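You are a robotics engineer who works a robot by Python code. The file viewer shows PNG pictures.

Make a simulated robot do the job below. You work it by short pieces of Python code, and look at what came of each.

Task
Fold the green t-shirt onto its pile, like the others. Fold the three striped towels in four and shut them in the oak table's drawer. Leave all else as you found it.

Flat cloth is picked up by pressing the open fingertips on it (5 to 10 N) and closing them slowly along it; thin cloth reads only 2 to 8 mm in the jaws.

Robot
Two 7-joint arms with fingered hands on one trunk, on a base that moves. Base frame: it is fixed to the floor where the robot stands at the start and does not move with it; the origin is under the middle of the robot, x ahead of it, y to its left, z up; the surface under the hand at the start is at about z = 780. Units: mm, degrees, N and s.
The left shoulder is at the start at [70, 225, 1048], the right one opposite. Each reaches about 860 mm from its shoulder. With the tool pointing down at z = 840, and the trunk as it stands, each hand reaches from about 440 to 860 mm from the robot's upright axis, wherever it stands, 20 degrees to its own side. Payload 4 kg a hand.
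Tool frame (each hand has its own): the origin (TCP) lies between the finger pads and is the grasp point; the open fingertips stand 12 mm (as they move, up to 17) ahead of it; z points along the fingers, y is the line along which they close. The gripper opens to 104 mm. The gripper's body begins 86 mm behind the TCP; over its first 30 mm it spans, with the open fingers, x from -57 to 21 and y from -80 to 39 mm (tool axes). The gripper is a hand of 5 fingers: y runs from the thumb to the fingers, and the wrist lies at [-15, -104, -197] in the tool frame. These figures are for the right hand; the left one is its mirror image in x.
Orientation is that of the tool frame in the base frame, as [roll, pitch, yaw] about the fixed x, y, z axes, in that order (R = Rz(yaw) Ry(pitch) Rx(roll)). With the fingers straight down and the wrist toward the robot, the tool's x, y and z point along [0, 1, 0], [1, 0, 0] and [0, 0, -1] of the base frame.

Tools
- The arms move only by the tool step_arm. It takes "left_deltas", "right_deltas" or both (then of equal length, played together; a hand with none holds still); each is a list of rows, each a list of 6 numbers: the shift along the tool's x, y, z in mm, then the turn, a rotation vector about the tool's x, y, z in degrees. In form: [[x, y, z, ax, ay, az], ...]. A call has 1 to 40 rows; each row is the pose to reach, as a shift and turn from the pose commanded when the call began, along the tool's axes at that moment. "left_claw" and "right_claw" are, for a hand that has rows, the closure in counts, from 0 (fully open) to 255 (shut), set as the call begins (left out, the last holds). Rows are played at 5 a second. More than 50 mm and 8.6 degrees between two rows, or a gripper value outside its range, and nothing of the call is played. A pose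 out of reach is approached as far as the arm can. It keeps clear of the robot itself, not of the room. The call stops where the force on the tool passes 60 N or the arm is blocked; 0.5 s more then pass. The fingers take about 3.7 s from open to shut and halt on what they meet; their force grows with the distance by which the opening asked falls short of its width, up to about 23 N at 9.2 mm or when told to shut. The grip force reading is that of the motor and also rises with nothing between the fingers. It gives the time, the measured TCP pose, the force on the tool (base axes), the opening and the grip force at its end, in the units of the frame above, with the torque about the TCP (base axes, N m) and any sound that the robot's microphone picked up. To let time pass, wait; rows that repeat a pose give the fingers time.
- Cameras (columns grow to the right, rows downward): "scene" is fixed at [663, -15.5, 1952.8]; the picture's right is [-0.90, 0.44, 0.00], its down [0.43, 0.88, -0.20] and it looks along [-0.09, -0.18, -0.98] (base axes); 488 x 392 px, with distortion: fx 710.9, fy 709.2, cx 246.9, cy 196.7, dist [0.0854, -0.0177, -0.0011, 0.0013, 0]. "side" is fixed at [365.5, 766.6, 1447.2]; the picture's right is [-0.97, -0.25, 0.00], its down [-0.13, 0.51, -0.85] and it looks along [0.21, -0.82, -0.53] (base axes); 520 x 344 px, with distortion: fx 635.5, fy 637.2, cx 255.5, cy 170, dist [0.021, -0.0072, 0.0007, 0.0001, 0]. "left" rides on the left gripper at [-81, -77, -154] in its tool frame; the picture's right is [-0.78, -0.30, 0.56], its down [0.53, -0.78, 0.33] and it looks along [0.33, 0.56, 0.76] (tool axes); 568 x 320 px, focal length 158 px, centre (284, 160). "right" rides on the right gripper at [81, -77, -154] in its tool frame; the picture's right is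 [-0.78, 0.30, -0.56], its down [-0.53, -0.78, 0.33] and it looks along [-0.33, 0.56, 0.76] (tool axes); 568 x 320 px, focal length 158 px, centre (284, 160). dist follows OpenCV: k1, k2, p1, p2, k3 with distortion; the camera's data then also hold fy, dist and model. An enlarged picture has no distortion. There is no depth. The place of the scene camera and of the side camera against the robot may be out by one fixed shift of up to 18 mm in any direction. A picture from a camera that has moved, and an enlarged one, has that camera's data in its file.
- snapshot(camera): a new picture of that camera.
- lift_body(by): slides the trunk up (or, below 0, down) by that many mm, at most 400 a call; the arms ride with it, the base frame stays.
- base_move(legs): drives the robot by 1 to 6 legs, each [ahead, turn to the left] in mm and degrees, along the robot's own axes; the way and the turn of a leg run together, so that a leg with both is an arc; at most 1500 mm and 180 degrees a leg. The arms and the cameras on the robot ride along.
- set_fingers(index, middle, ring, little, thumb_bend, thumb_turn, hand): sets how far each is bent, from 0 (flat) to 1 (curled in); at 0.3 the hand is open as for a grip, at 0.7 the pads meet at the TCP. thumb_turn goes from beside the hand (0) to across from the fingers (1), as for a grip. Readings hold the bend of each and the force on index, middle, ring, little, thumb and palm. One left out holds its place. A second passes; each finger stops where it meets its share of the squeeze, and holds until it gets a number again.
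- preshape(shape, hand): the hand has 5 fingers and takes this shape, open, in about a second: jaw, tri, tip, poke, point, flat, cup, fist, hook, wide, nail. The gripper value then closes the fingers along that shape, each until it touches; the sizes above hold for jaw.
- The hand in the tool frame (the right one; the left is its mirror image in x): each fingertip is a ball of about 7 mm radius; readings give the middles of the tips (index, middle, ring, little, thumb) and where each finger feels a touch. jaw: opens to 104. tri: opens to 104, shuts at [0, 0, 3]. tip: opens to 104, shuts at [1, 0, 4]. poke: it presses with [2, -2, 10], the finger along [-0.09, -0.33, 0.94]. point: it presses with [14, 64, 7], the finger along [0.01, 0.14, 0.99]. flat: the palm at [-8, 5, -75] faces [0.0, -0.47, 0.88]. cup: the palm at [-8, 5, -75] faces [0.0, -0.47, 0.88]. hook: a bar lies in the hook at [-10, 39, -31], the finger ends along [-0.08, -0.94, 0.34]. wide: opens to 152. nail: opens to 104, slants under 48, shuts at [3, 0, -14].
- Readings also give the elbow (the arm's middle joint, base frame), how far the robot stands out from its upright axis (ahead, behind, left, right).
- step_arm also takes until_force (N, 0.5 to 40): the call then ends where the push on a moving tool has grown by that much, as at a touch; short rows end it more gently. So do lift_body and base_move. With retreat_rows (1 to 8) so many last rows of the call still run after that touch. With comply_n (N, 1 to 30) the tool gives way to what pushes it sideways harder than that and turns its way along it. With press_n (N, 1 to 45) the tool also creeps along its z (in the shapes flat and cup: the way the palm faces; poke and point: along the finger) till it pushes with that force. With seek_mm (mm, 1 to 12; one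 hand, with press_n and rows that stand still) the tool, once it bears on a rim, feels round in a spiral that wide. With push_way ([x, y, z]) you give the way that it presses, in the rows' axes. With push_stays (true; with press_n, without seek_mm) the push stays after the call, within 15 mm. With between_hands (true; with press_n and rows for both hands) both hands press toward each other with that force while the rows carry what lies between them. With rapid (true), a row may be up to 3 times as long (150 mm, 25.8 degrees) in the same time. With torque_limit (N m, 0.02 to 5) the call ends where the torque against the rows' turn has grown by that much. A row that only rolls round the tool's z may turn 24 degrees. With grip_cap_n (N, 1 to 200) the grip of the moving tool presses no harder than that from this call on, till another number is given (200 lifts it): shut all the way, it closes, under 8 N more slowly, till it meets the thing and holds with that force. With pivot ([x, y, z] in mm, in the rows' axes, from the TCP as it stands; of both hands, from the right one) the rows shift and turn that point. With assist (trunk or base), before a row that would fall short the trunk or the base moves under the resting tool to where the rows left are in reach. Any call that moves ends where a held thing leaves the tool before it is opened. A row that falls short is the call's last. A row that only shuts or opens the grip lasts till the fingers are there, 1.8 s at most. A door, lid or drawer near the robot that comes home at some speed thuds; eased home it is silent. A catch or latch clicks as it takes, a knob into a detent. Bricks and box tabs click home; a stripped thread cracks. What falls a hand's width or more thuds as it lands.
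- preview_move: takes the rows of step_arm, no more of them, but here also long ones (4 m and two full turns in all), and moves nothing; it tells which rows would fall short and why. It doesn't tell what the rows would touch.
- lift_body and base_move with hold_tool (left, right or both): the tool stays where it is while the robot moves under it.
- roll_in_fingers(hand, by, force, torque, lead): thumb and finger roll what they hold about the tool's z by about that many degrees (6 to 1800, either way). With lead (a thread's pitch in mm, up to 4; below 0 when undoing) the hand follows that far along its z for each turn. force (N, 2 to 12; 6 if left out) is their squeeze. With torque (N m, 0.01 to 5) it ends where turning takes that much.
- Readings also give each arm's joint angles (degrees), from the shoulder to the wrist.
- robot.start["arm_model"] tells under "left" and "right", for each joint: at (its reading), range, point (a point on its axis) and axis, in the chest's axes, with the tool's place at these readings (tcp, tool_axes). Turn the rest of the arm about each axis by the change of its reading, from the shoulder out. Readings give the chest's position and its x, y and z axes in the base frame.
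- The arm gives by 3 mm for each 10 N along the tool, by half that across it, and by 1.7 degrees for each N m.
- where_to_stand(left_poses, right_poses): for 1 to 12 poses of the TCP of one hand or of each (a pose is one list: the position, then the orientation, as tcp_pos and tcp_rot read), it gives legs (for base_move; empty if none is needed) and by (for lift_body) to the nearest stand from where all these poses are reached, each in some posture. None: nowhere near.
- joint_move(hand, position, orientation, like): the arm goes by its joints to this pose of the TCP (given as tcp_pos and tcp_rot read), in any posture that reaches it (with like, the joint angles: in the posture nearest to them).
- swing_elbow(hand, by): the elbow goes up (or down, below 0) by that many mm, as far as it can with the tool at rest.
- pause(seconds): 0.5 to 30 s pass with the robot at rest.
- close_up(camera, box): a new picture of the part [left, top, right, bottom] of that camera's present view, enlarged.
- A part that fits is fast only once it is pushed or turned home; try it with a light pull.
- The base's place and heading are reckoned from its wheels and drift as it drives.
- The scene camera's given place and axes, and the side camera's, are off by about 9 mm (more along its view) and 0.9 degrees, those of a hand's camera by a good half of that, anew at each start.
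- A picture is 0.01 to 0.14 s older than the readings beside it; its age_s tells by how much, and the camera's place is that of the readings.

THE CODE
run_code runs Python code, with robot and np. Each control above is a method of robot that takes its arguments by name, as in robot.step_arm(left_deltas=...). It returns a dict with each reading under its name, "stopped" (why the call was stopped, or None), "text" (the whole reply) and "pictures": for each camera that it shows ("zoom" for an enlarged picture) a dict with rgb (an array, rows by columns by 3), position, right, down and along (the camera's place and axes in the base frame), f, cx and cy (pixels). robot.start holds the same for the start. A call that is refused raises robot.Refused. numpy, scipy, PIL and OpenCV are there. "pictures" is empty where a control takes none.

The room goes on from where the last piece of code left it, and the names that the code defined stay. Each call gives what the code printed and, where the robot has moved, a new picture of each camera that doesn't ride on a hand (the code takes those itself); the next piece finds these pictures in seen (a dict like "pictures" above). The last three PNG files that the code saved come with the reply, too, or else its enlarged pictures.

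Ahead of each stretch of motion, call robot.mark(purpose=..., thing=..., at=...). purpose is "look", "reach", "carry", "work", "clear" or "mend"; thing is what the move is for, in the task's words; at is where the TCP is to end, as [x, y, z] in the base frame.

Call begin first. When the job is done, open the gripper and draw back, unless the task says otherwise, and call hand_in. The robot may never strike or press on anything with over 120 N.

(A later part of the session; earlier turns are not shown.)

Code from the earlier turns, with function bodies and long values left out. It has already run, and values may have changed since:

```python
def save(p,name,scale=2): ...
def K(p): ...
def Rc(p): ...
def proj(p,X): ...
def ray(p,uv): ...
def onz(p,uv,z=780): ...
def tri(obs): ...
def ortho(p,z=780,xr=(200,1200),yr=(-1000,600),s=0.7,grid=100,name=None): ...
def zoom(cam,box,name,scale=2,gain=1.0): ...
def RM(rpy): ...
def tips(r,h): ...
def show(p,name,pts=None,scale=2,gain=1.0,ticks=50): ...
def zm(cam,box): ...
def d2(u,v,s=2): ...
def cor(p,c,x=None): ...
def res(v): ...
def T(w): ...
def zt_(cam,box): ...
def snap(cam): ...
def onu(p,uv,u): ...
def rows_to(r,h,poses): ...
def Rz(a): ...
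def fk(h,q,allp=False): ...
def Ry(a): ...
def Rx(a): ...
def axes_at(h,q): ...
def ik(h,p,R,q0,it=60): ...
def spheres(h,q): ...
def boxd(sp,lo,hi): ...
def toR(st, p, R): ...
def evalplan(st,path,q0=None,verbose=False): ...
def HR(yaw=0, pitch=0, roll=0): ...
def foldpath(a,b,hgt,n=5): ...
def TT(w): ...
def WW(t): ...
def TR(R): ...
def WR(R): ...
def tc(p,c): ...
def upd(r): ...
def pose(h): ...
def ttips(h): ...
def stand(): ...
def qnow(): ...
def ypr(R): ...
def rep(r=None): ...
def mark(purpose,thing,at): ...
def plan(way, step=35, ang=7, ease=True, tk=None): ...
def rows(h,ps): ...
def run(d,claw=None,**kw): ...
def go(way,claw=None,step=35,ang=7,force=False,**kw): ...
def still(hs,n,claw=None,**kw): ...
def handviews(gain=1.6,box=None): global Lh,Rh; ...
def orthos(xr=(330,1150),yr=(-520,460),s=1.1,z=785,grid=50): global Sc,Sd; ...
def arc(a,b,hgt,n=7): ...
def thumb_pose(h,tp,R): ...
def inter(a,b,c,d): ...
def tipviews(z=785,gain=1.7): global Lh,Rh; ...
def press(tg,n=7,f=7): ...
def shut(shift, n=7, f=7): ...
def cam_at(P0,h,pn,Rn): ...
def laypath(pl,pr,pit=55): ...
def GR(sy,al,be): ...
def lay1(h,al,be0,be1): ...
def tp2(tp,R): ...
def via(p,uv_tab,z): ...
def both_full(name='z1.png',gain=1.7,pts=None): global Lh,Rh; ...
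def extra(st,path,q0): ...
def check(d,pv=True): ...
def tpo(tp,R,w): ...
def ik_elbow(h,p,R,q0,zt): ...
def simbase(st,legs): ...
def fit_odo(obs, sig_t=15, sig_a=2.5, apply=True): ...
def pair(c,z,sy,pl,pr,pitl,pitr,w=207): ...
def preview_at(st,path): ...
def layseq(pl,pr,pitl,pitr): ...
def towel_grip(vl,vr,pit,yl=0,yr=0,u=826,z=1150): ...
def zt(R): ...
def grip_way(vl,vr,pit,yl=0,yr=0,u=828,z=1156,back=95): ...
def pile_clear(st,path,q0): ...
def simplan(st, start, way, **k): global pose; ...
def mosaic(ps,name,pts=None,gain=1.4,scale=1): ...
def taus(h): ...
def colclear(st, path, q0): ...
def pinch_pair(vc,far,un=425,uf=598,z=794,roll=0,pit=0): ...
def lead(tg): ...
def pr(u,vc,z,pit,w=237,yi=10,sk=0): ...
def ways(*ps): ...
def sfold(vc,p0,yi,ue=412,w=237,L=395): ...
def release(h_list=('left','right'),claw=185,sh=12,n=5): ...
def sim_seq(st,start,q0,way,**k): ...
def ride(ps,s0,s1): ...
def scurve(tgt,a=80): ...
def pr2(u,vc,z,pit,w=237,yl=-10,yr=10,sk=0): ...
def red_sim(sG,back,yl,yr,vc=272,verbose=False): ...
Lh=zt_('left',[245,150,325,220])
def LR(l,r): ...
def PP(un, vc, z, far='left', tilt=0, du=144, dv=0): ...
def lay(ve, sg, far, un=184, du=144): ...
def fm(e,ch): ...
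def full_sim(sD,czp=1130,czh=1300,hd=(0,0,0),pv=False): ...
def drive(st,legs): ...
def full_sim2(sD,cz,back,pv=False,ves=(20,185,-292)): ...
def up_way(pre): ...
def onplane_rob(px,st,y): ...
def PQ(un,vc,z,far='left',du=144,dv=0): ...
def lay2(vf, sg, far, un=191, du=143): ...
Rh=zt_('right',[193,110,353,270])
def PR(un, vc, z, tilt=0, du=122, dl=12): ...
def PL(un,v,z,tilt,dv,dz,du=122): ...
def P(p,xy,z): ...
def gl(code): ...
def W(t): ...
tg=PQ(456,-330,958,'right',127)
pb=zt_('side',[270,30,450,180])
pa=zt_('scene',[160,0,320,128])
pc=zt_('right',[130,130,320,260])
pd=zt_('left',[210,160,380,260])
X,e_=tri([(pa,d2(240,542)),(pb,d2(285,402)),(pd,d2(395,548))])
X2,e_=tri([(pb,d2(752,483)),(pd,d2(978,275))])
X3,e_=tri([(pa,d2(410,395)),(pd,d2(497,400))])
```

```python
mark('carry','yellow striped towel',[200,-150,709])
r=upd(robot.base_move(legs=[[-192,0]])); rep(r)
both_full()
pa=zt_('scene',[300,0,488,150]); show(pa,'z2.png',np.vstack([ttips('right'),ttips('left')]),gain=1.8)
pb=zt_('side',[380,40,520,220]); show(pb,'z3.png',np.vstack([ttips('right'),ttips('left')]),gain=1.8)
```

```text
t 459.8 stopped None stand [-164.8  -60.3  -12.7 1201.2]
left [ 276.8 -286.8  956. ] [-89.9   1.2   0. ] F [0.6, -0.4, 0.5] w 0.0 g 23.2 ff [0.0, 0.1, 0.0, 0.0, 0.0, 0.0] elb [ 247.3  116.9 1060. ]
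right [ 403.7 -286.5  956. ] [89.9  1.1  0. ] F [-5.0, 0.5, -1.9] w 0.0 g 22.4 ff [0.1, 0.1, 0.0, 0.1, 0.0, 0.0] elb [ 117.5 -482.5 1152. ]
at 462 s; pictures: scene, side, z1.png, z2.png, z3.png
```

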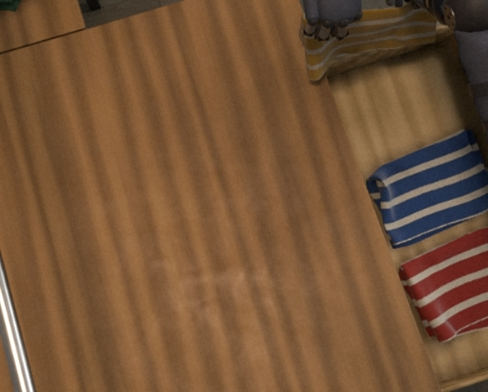

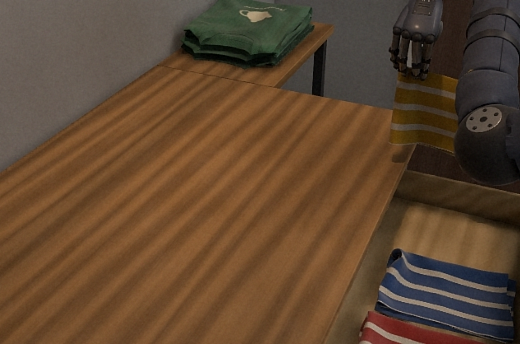

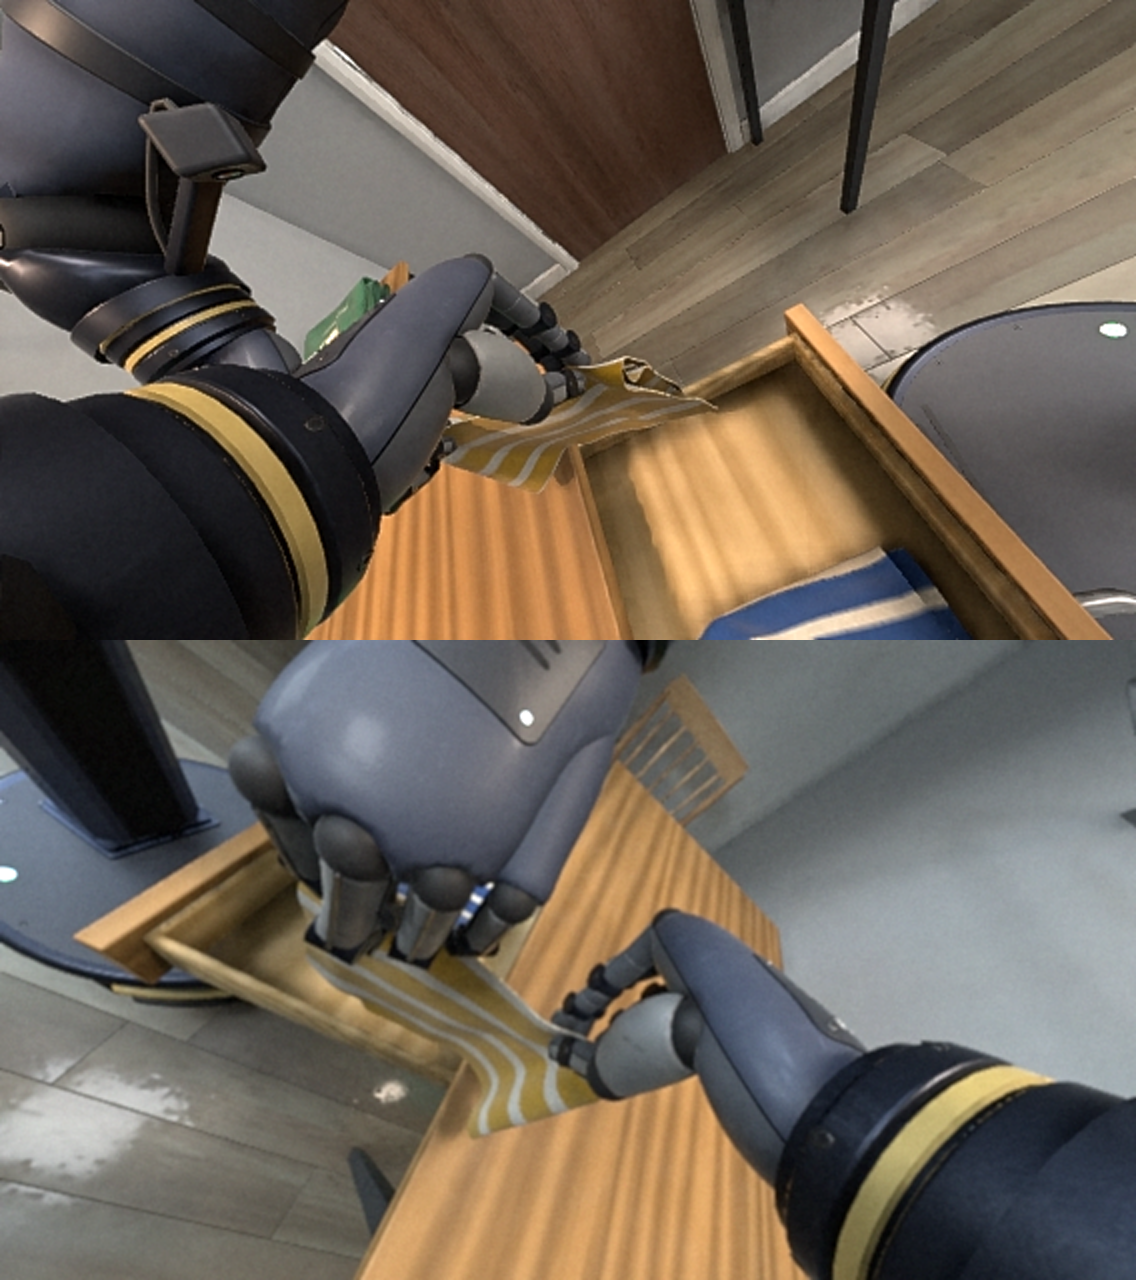

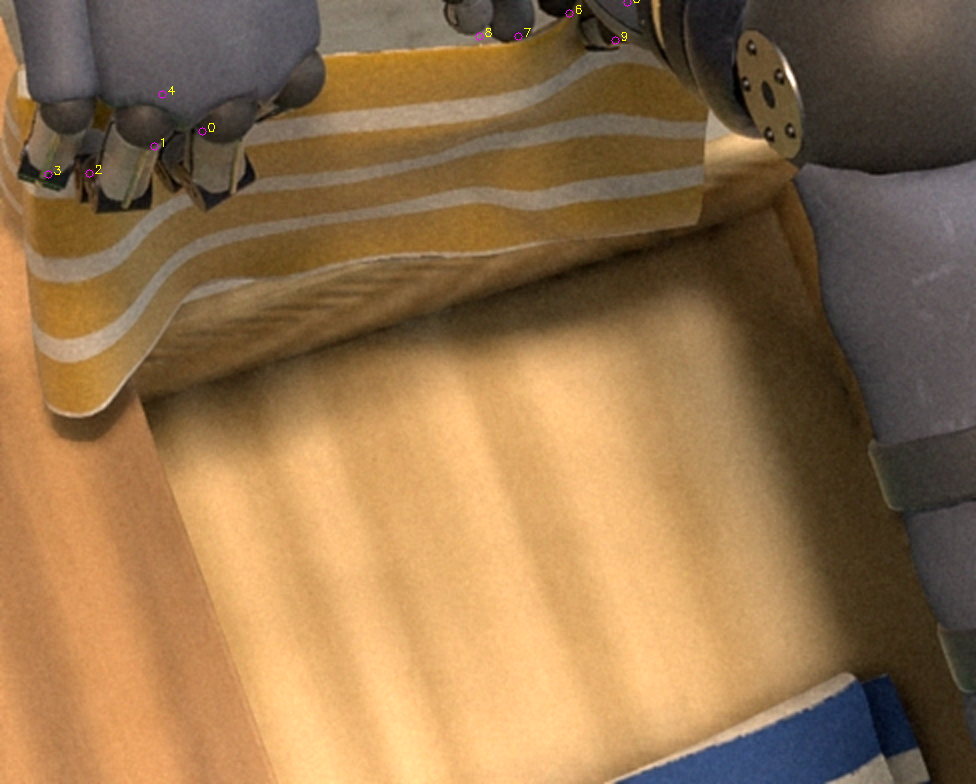

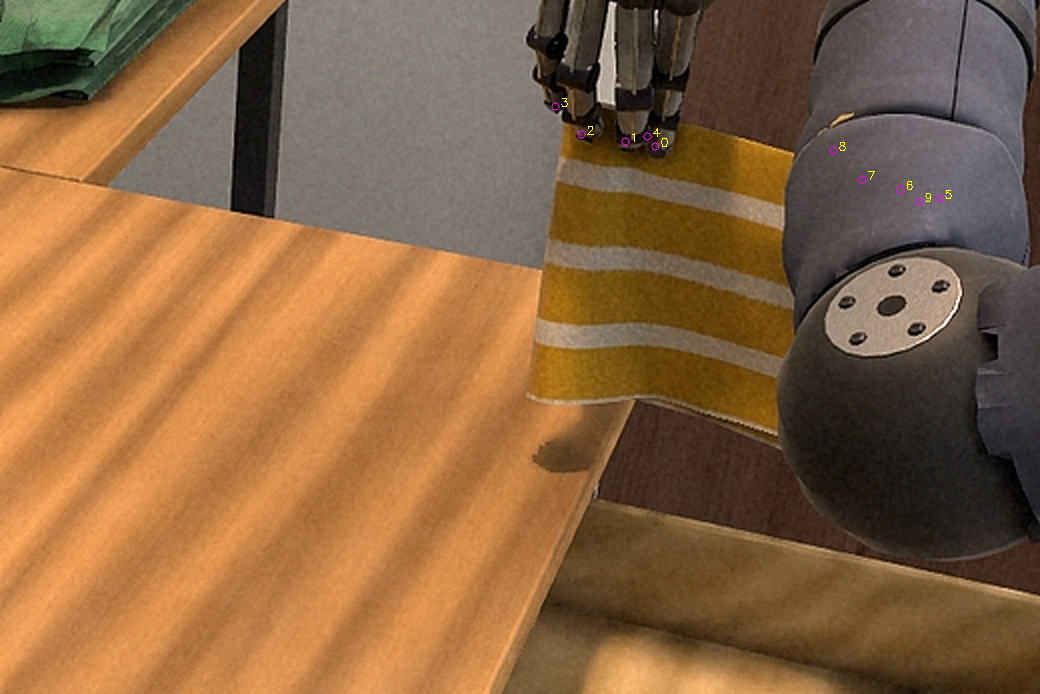

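```python
for nm,xy,z in [('inner corner top',(794,340),744),('right wall top inner',(720,378),744),('right wall floor',(740,396),682),('table edge',(597,560),781),('front top in',(1000,550),754),('front corner out',(801,304),754),('blue near fold',(884,549),700),('blue mid fold',(790,585),700),('blue far fold',(715,622),700)]:
    print('left',nm,P(Lh,xy,z))
for nm,xy,z in [('inner corner top',(160,932-640),744),('wall top',(400,1047-640),744),('table edge',(400,1205-640),781),('table edge',(520,965-640),781),('front corner out',(76,937-640),754)]:
    print('right',nm,P(Rh,xy,z))
for nm,xy,z in [('right wall floor',(300,355),682),('right wall floor',(700,228),682),('blue near fold',(850,675),700),('blue mid',(615,780),700)]:
    print('scene',nm,P(pa,xy,z))
def PY(vn,vf,z,tilt,un=200,du=126): return PP(un,vn,z,'right',tilt,du,vf-vn)
WY=[PY(-276,-268,935,0,214),PY(-276,-262,885,0),PY(-294,-280,850,0),PY(-288,-274,823,-2),PY(-245,-232,806,-8),PY(-200,-188,764,-16),PY(-166,-154,724,-23),PY(-151,-139,709,-26)]
d=plan(ways(*WY),step=22); check(d)
for h in d: print(h,np.round([p for p,R in d[h]]).tolist())
```

```text
left inner corner top [ 134. -303.  744.]
left right wall top inner [ 213. -302.  744.]
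left right wall floor [ 208. -290.  682.]
left table edge [ 401. -190.  781.]
left front top in [ 124. -126.  754.]
left front corner out [ 110. -328.  754.]
left blue near fold [ 178. -131.  700.]
left blue mid fold [ 261. -124.  700.]
left blue far fold [ 341. -112.  700.]
right inner corner top [ 136. -298.  744.]
right wall top [ 339. -300.  744.]
right table edge [ 402. -411.  781.]
right table edge [ 405. -164.  781.]
right front corner out [ 114. -326.  754.]
scene right wall floor [ 320. -305.  682.]
scene right wall floor [ 168. -308.  682.]
scene blue near fold [ 183. -133.  700.]
scene blue mid [ 273. -123.  700.]
rows 19 err,jm,aa,body,towel,wall,table [  0.4  25.6  34.4 136.4 406.5 644.2  23. ] chimney [297. 296. 294. 292. 216. 164. 137.] Lelbow end [134.1 298.8 972.3]
['every row is in reach']
left [[259.0, -283.0, 955.0], [242.0, -280.0, 951.0], [227.0, -277.0, 945.0], [215.0, -276.0, 937.0], [208.0, -276.0, 923.0], [202.0, -276.0, 900.0], [200.0, -277.0, 879.0], [200.0, -291.0, 859.0], [200.0, -292.0, 837.0], [200.0, -284.0, 819.0], [200.0, -261.0, 812.0], [200.0, -240.0, 803.0], [200.0, -223.0, 789.0], [200.0, -209.0, 773.0], [200.0, -195.0, 759.0], [200.0, -183.0, 744.0], [200.0, -172.0, 731.0], [200.0, -161.0, 719.0], [200.0, -151.0, 709.0]]
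right [[386.0, -282.0, 955.0], [369.0, -277.0, 951.0], [353.0, -272.0, 945.0], [341.0, -269.0, 937.0], [334.0, -265.0, 923.0], [328.0, -263.0, 900.0], [326.0, -263.0, 879.0], [326.0, -277.0, 859.0], [326.0, -278.0, 837.0], [326.0, -270.0, 819.0], [326.0, -248.0, 812.0], [326.0, -227.0, 803.0], [326.0, -211.0, 789.0], [326.0, -196.0, 773.0], [326.0, -183.0, 759.0], [326.0, -171.0, 744.0], [326.0, -160.0, 731.0], [326.0, -149.0, 719.0], [326.0, -139.0, 709.0]]
at 462 s; pictures: scene, side
```

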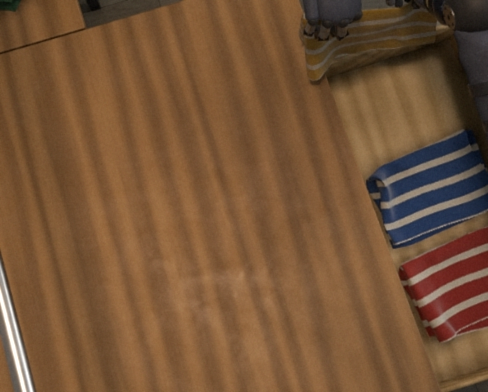

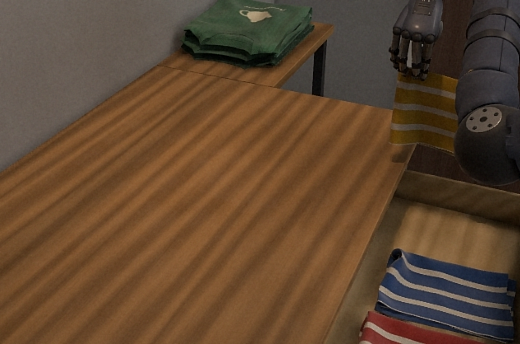

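```python
WY1=[PY(-274,-266,935,0,216),PY(-272,-260,885,0,201),PY(-289,-276,848,0,201)]
r=go(ways(*WY1),step=24)
both_full()
pa=zt_('scene',[320,0,488,135]); show(pa,'z2.png',gain=1.8)
pb=zt_('side',[390,110,520,260]); show(pb,'z3.png',gain=1.8)
```

```text
rows 8 err,jm,aa,body,towel,wall,table [  0.   33.   34.9 138.4 407.8 645.5 111.6] chimney [297. 296. 295. 295. 294. 293. 294. 296.] Lelbow end [ 218.2  123.5 1005.4]
['every row is in reach']
t 464.0 stopped None stand [-168.1  -59.   -12.7 1201.5]
left [ 198.8 -287.7  849. ] [-89.9  -0.1   0.2] F [-1.1, 1.1, 1.9] w 0.0 g 23.1 ff [0.0, 0.0, 0.0, 0.0, 0.0, 0.0] elb [ 209.6  123.7 1000. ]
right [ 324.9 -275.   849.5] [89.9 -0.   0. ] F [-3.0, 1.8, -2.1] w 0.0 g 22.9 ff [0.0, 0.0, 0.0, 0.0, 0.0, 0.0] elb [  68.4 -521.4 1099. ]
at 465 s; pictures: scene, side, z1.png, z2.png, z3.png
```

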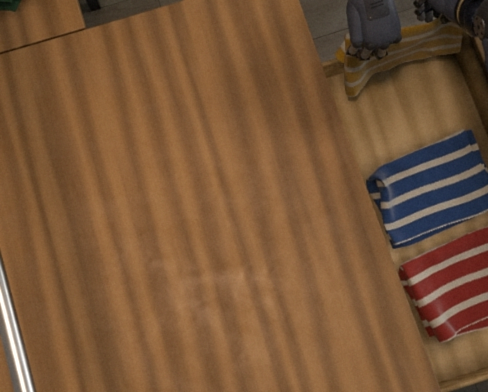

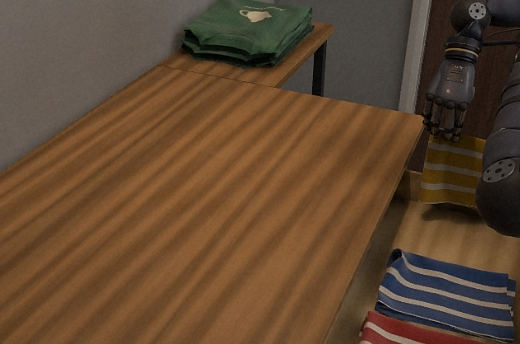

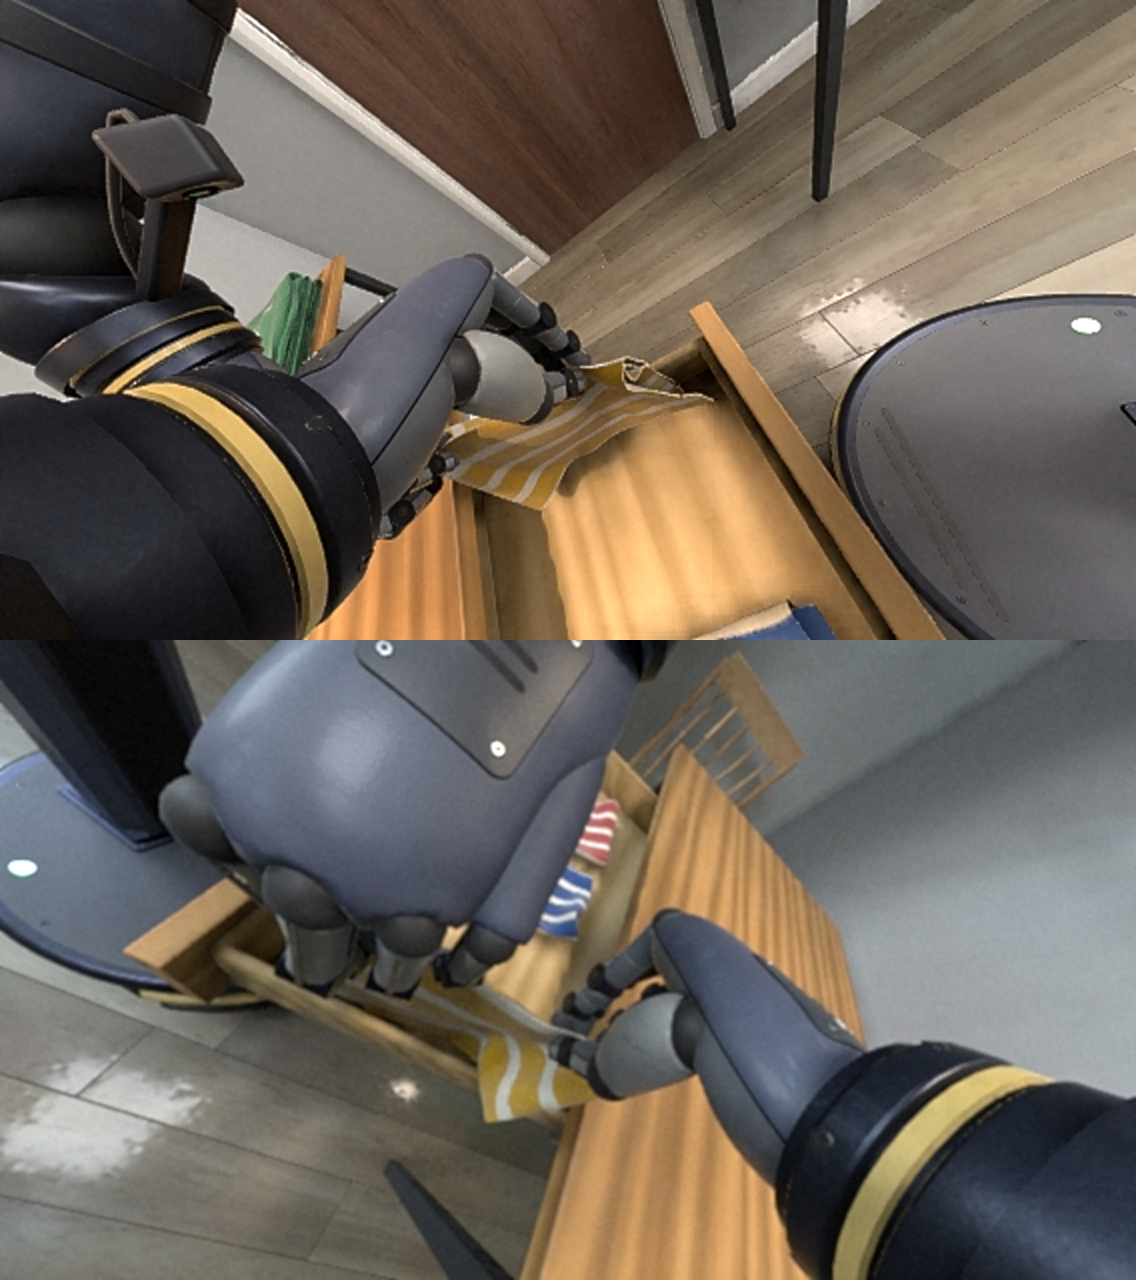

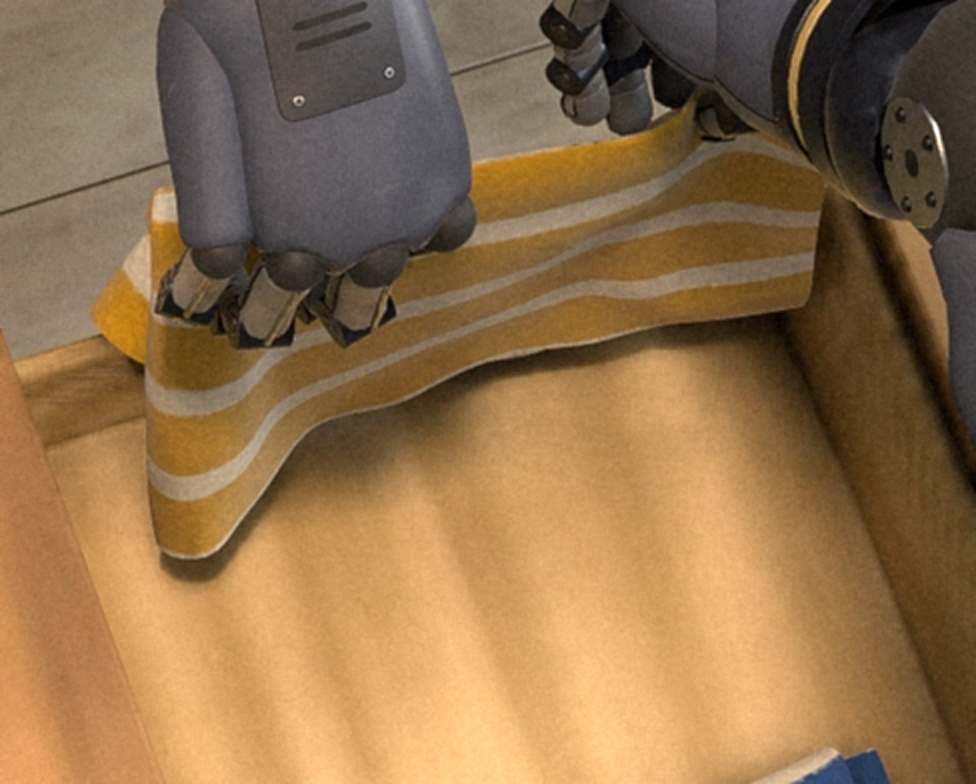

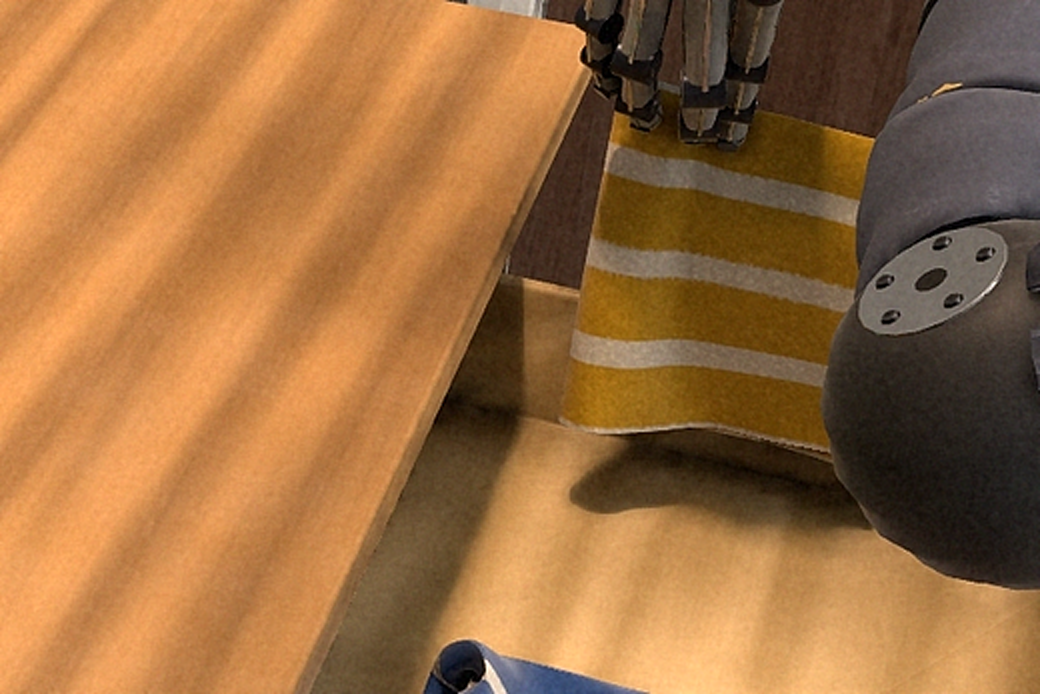

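```python
WY2=[PY(-287,-275,828,-5,201),PY(-270,-257,816,-9,201),PY(-238,-222,798,-13,201),PY(-216,-198,777,-16,201)]
r=go(ways(*WY2),step=20)
both_full()
pa=zt_('scene',[320,10,488,145]); show(pa,'z2.png',gain=1.8)
pb=zt_('side',[390,110,520,260]); show(pb,'z3.png',gain=1.8)
```

```text
rows 7 err,jm,aa,body,towel,wall,table [  0.   34.3  35.8 135.2 509.2 703.   45.3] chimney [292. 286. 264. 243. 223. 207. 196.] Lelbow end [160.4 243.  966.6]
['every row is in reach']
t 467.3 stopped None stand [-168.   -59.3  -12.7 1201.4]
left [ 200.9 -216.7  777.1] [-89.9  16.   -0.1] F [-0.4, 1.0, -0.5] w 0.0 g 22.6 ff [0.0, 0.0, 0.1, 0.1, 0.0, 0.1] elb [160. 242. 966.]
right [ 327.  -198.   776.8] [ 89.9 -15.9  -0.3] F [-3.0, 0.3, -1.0] w 0.0 g 22.9 ff [0.0, 0.0, 0.0, 0.1, 0.1, 0.1] elb [ 121.3 -445.4 1085. ]
at 468 s; pictures: scene, side, z1.png, z2.png, z3.png
```

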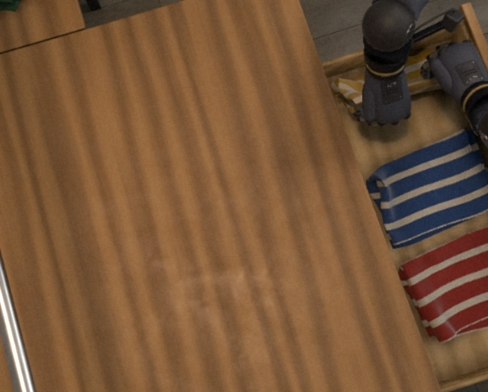

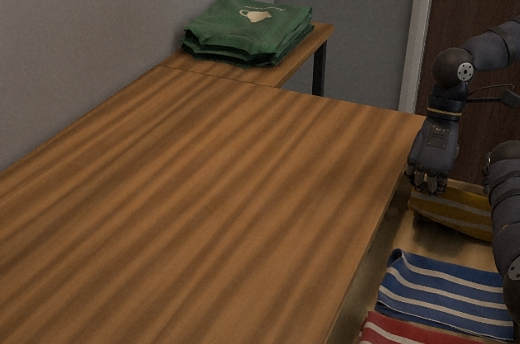

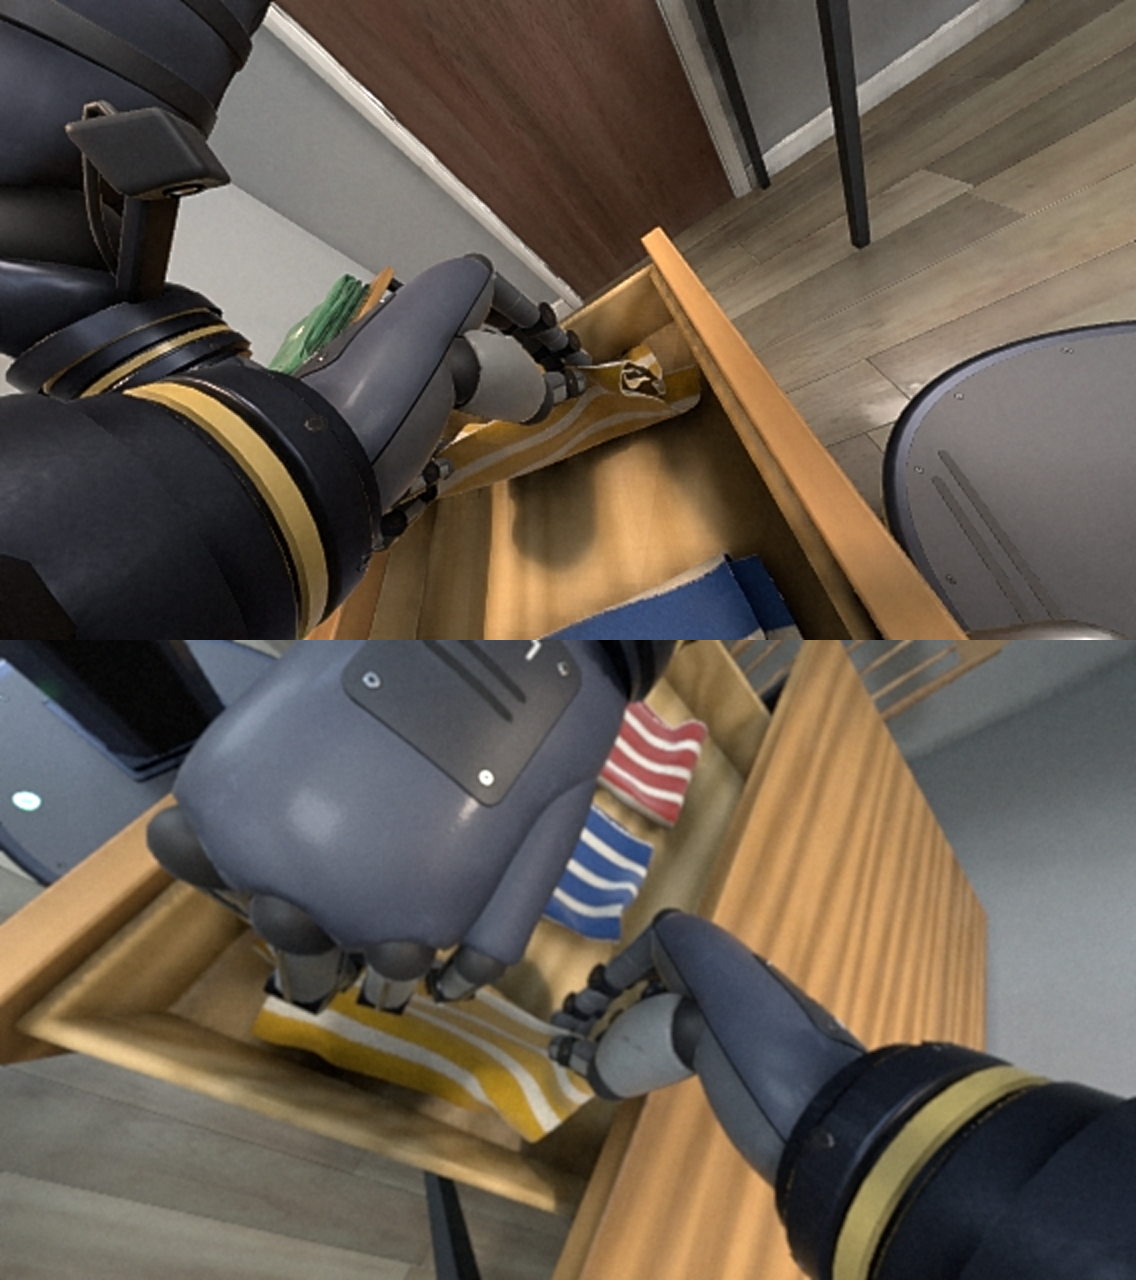

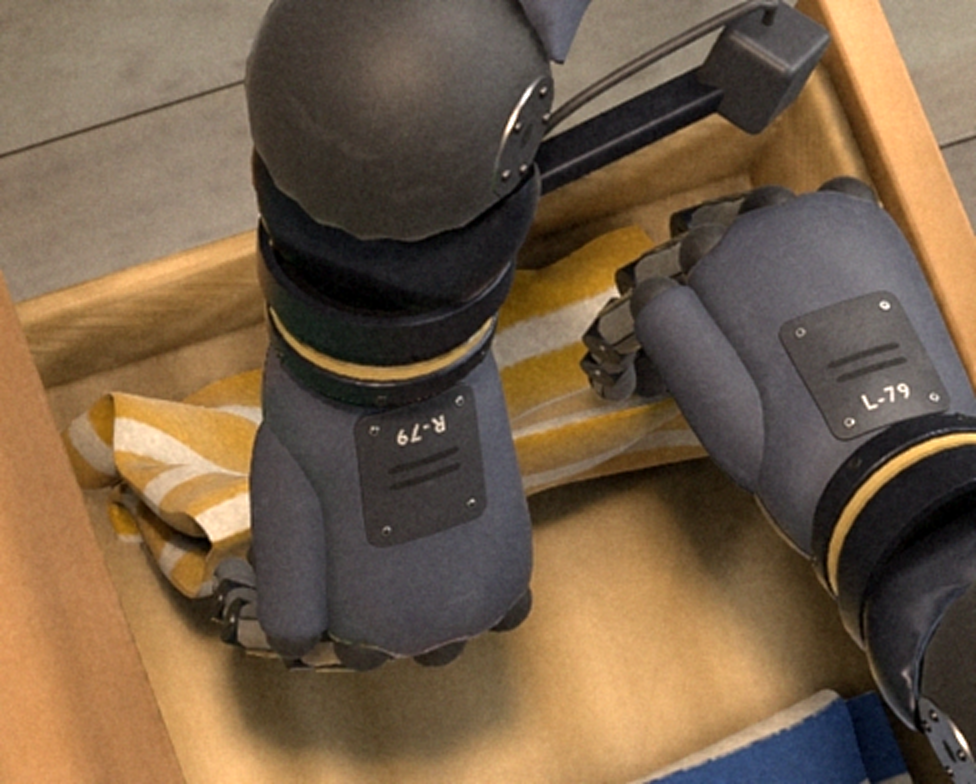

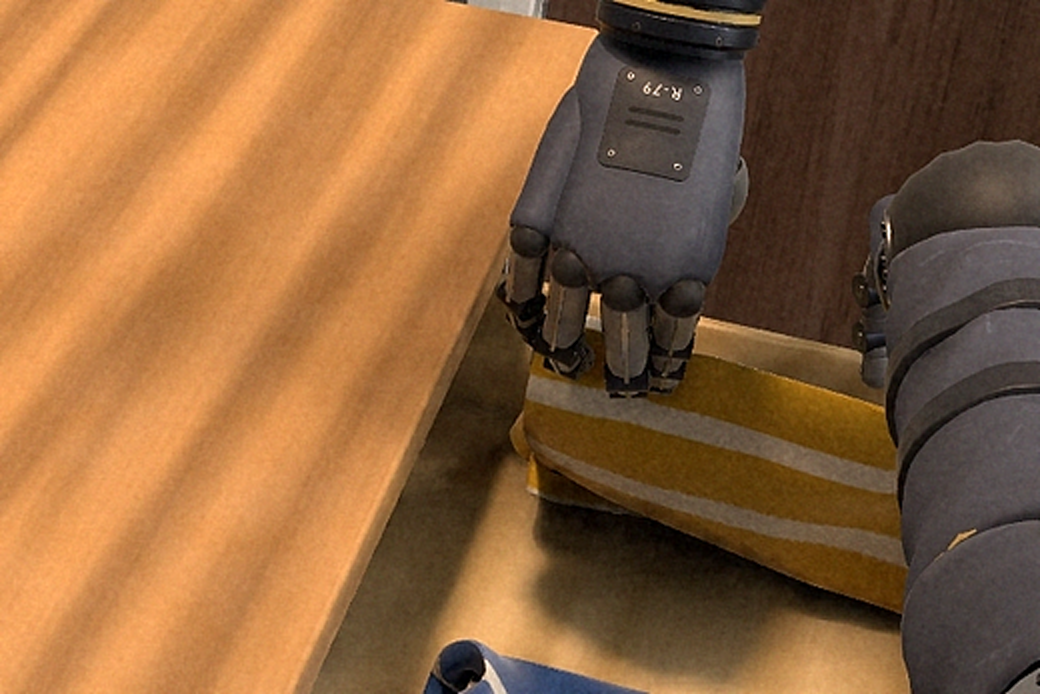

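```python
pa=zt_('scene',[322,65,392,130]); show(pa,'z1.png',gain=2.2)
pb=zt_('side',[395,185,475,245]); show(pb,'z2.png',gain=3.0)
pd=zt_('left',[200,160,370,270]); show(pd,'z3.png',gain=2.2)
```

```text
at 468 s; pictures: z1.png, z2.png, z3.png
```

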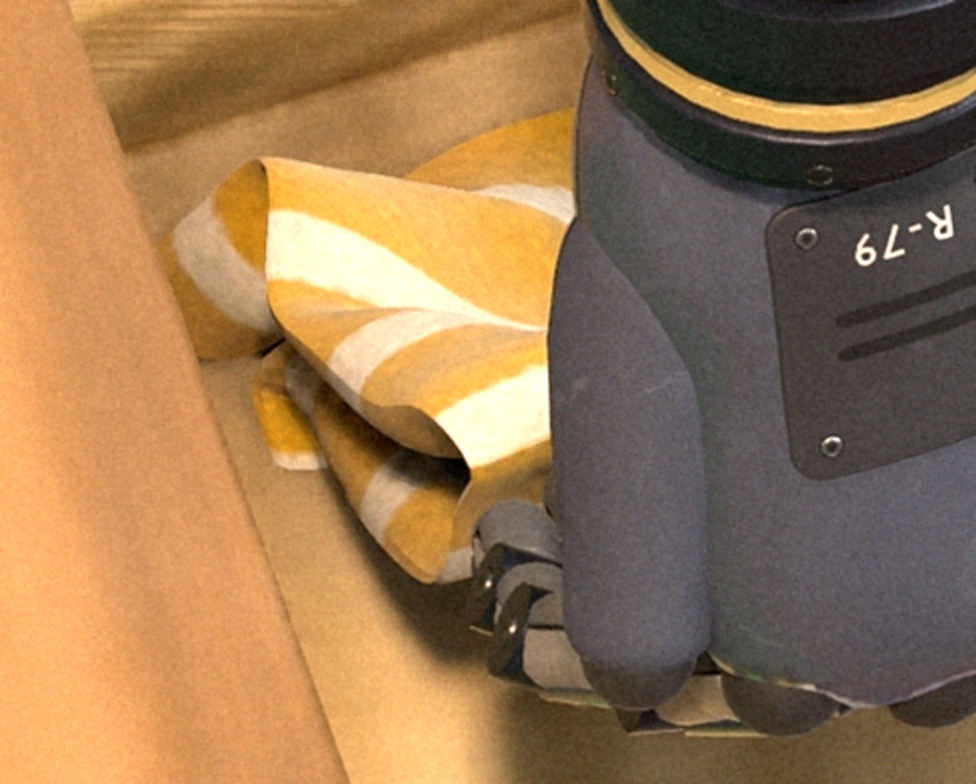

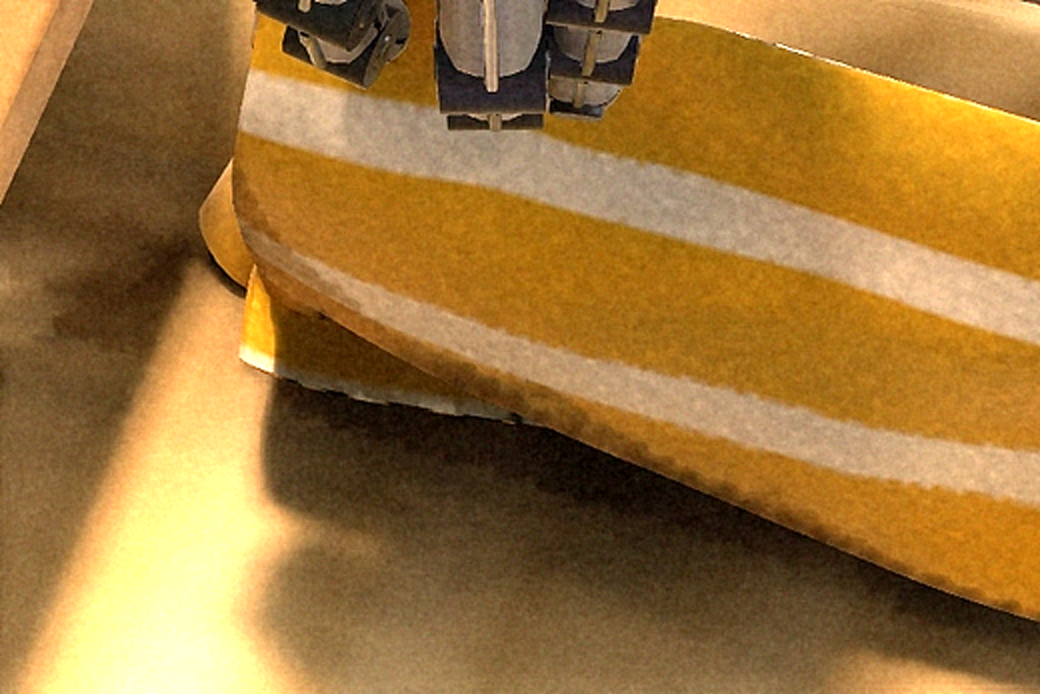

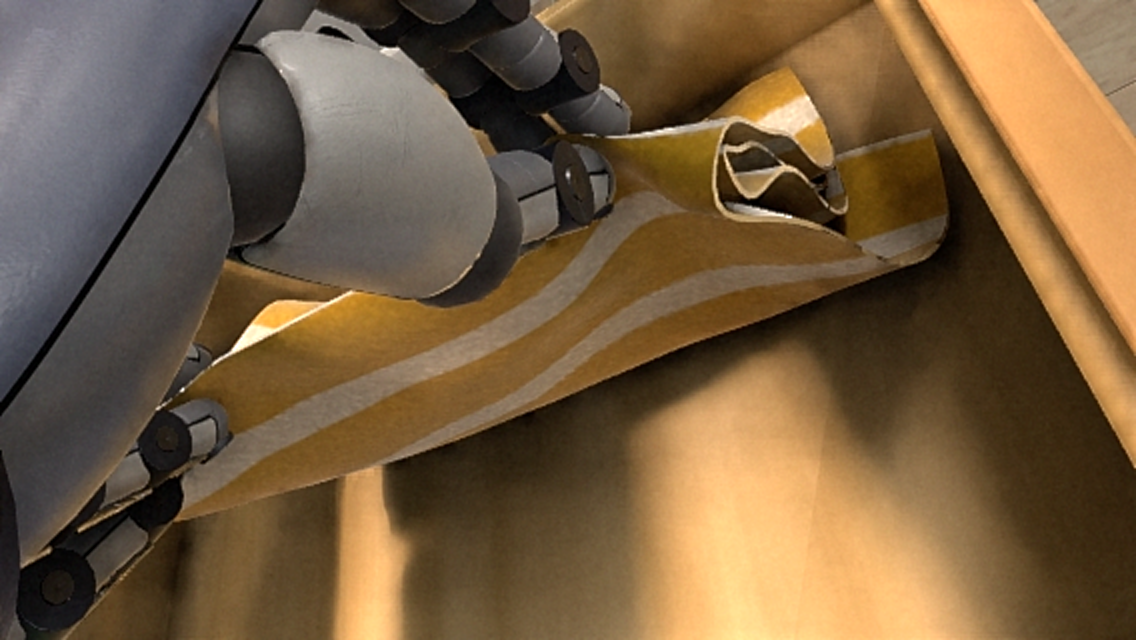

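```python
pc=zt_('right',[110,160,310,270]); show(pc,'z1.png',gain=2.2)
pe=zt_('scene',[380,40,470,112]); show(pe,'z2.png',gain=2.2)
pf=zt_('left',[295,160,365,215]); show(pf,'z3.png',gain=2.4)
print('corner',tri([(pa,d2(280,466)),(pb,d2(242,358))]))
print('near under edge',P(pd,(930,131),683),P(pd,(940,245),690))
print('top belly',P(pa,(500,125),700),P(pa,(262,160),730),P(pd,(790,68),700))
```

```text
corner (array([ 371.9, -252. ,  676. ]), [0.4164112970071134, 0.41641129700708523])
near under edge [ 145. -243.  683.] [ 155. -210.  690.]
top belly [ 328. -287.  700.] [ 371. -283.  730.] [ 169. -272.  700.]
at 468 s; pictures: z1.png, z2.png, z3.png
```

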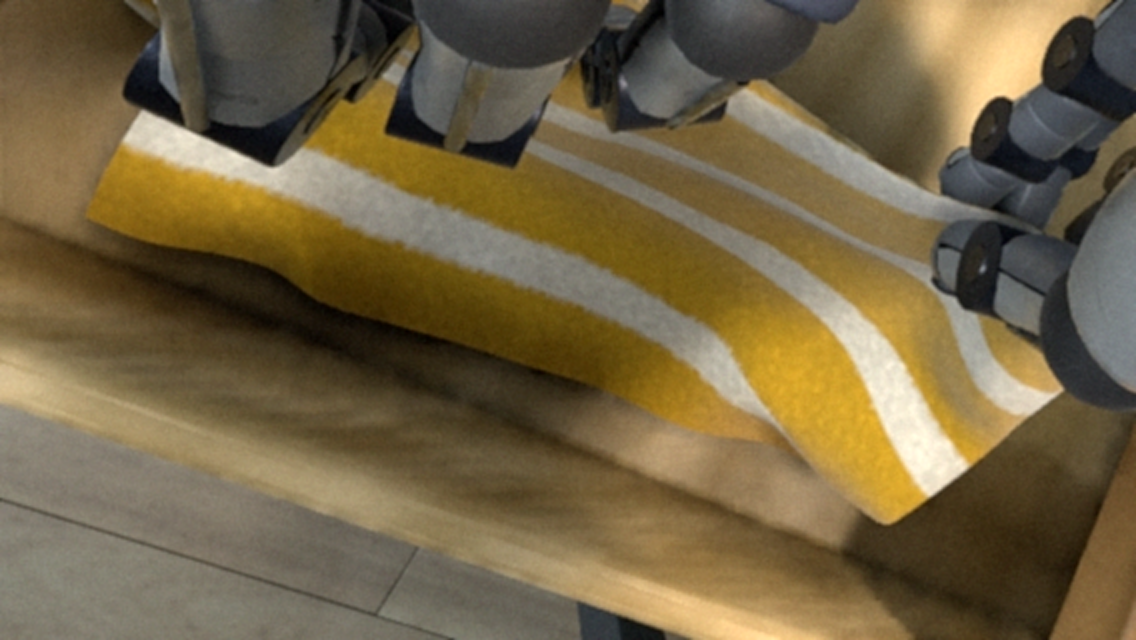

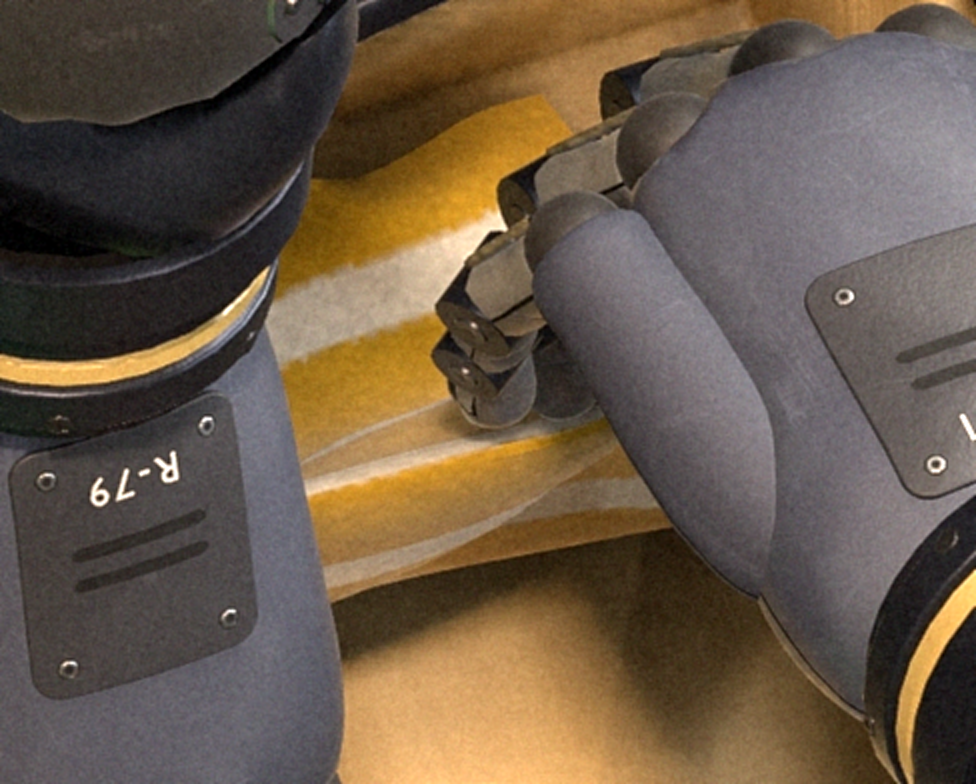

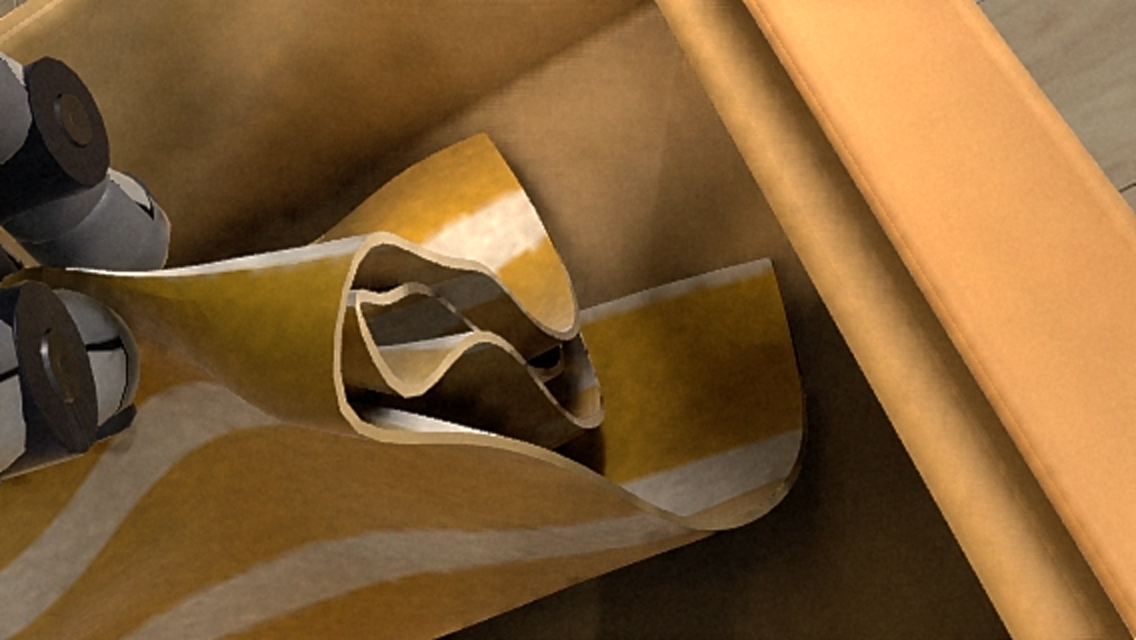

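```python
def PY(vn,vf,z,tilt,un=203,du=126): return PP(un,vn,z,'right',tilt,du,vf-vn)
WA=[PY(-238,-228,845,-7),PY(-270,-268,902,0),PY(-340,-342,905,0),PY(-366,-368,872,0),PY(-366,-368,835,0)]
WB=[PY(-335,-335,824,-4),PY(-290,-288,820,-9),PY(-250,-246,803,-15),PY(-220,-214,773,-20),PY(-196,-188,740,-24),PY(-172,-162,717,-26),PY(-150,-138,709,-26)]
d=plan(ways(*WA,*WB),step=25); print(check(d))
d=plan(ways(*WA),step=28); print(check(d)); print(np.round([p for p,R in d['left']]).tolist())
```

```text
rows 26 err,jm,aa,body,towel,wall,table [  0.1  19.7  36.3 117.4 477.5 678.8  20. ] chimney [205. 262. 301. 314. 277. 187. 148.] Lelbow end [127.2 298.3 968.7]
['every row is in reach']
True
rows 12 err,jm,aa,body,towel,wall,table [  0.   19.7  36.3 116.2 477.5 678.5  59.4] chimney [206. 241. 281. 300. 312. 314.] Lelbow end [ 204.3   48.3 1014.4]
['every row is in reach']
True
[[202.0, -221.0, 795.0], [202.0, -227.0, 815.0], [203.0, -235.0, 837.0], [203.0, -244.0, 862.0], [203.0, -257.0, 890.0], [203.0, -273.0, 902.0], [203.0, -300.0, 904.0], [203.0, -329.0, 905.0], [203.0, -351.0, 899.0], [203.0, -366.0, 875.0], [203.0, -366.0, 855.0], [203.0, -366.0, 835.0]]
at 468 s; pictures: scene, side
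```

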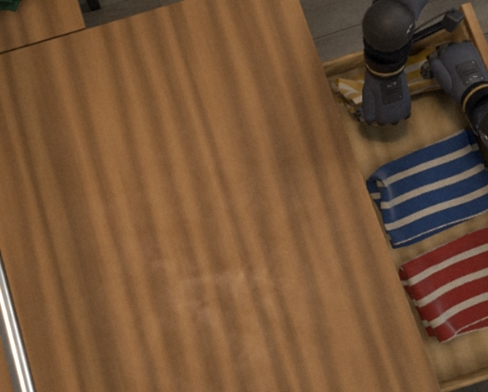

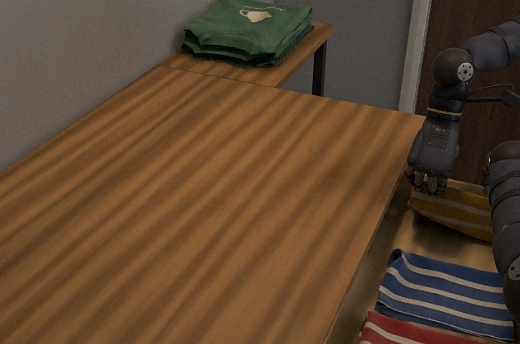

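```python
leg=P(Lh,(860,245),0); print('black leg on the floor',leg, P(Lh,(765,188),0))
if leg[1]<-850:
    mark('mend','yellow striped towel',[203,-150,709])
    r=go(ways(*WA),step=28)
    both_full()
    pb=zt_('side',[390,90,520,240]); show(pb,'z3.png',gain=2.0)
    pc=zt_('right',[110,130,330,280]); show(pc,'z2.png',gain=2.0)
```

```text
black leg on the floor [-335. -788.    0.] [ -339. -1245.    -0.]
at 468 s; pictures: none, as the robot has not moved
```

```python
mark('mend','yellow striped towel',[203,-150,709])
r=go(ways(*WA),step=28)
both_full()
pb=zt_('side',[390,90,520,240]); show(pb,'z3.png',gain=2.0)
pc=zt_('right',[110,130,330,280]); show(pc,'z2.png',gain=2.0)
```

```text
rows 12 err,jm,aa,body,towel,wall,table [  0.   19.7  36.3 116.2 477.5 678.5  59.4] chimney [206. 241. 281. 300. 312. 314.] Lelbow end [ 204.3   48.3 1014.4]
['every row is in reach']
t 470.8 stopped None stand [-167.7  -59.8  -12.7 1201.6]
left [ 203.2 -366.4  835.4] [-90.3   0.2  -0.1] F [0.2, -0.1, 1.0] w 0.0 g 23.3 ff [0.0, 0.0, 0.0, 0.0, 0.0, 0.1] elb [ 225.4   49.3 1048. ]
right [ 329.4 -369.2  834.7] [90.1 -0.1  0.1] F [-4.7, 0.8, -2.6] w 0.0 g 22.6 ff [0.1, 0.1, 0.0, 0.1, 0.0, 0.0] elb [  48.9 -537.9 1099. ]
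at 473 s; pictures: scene, side, z1.png, z3.png, z2.png
```

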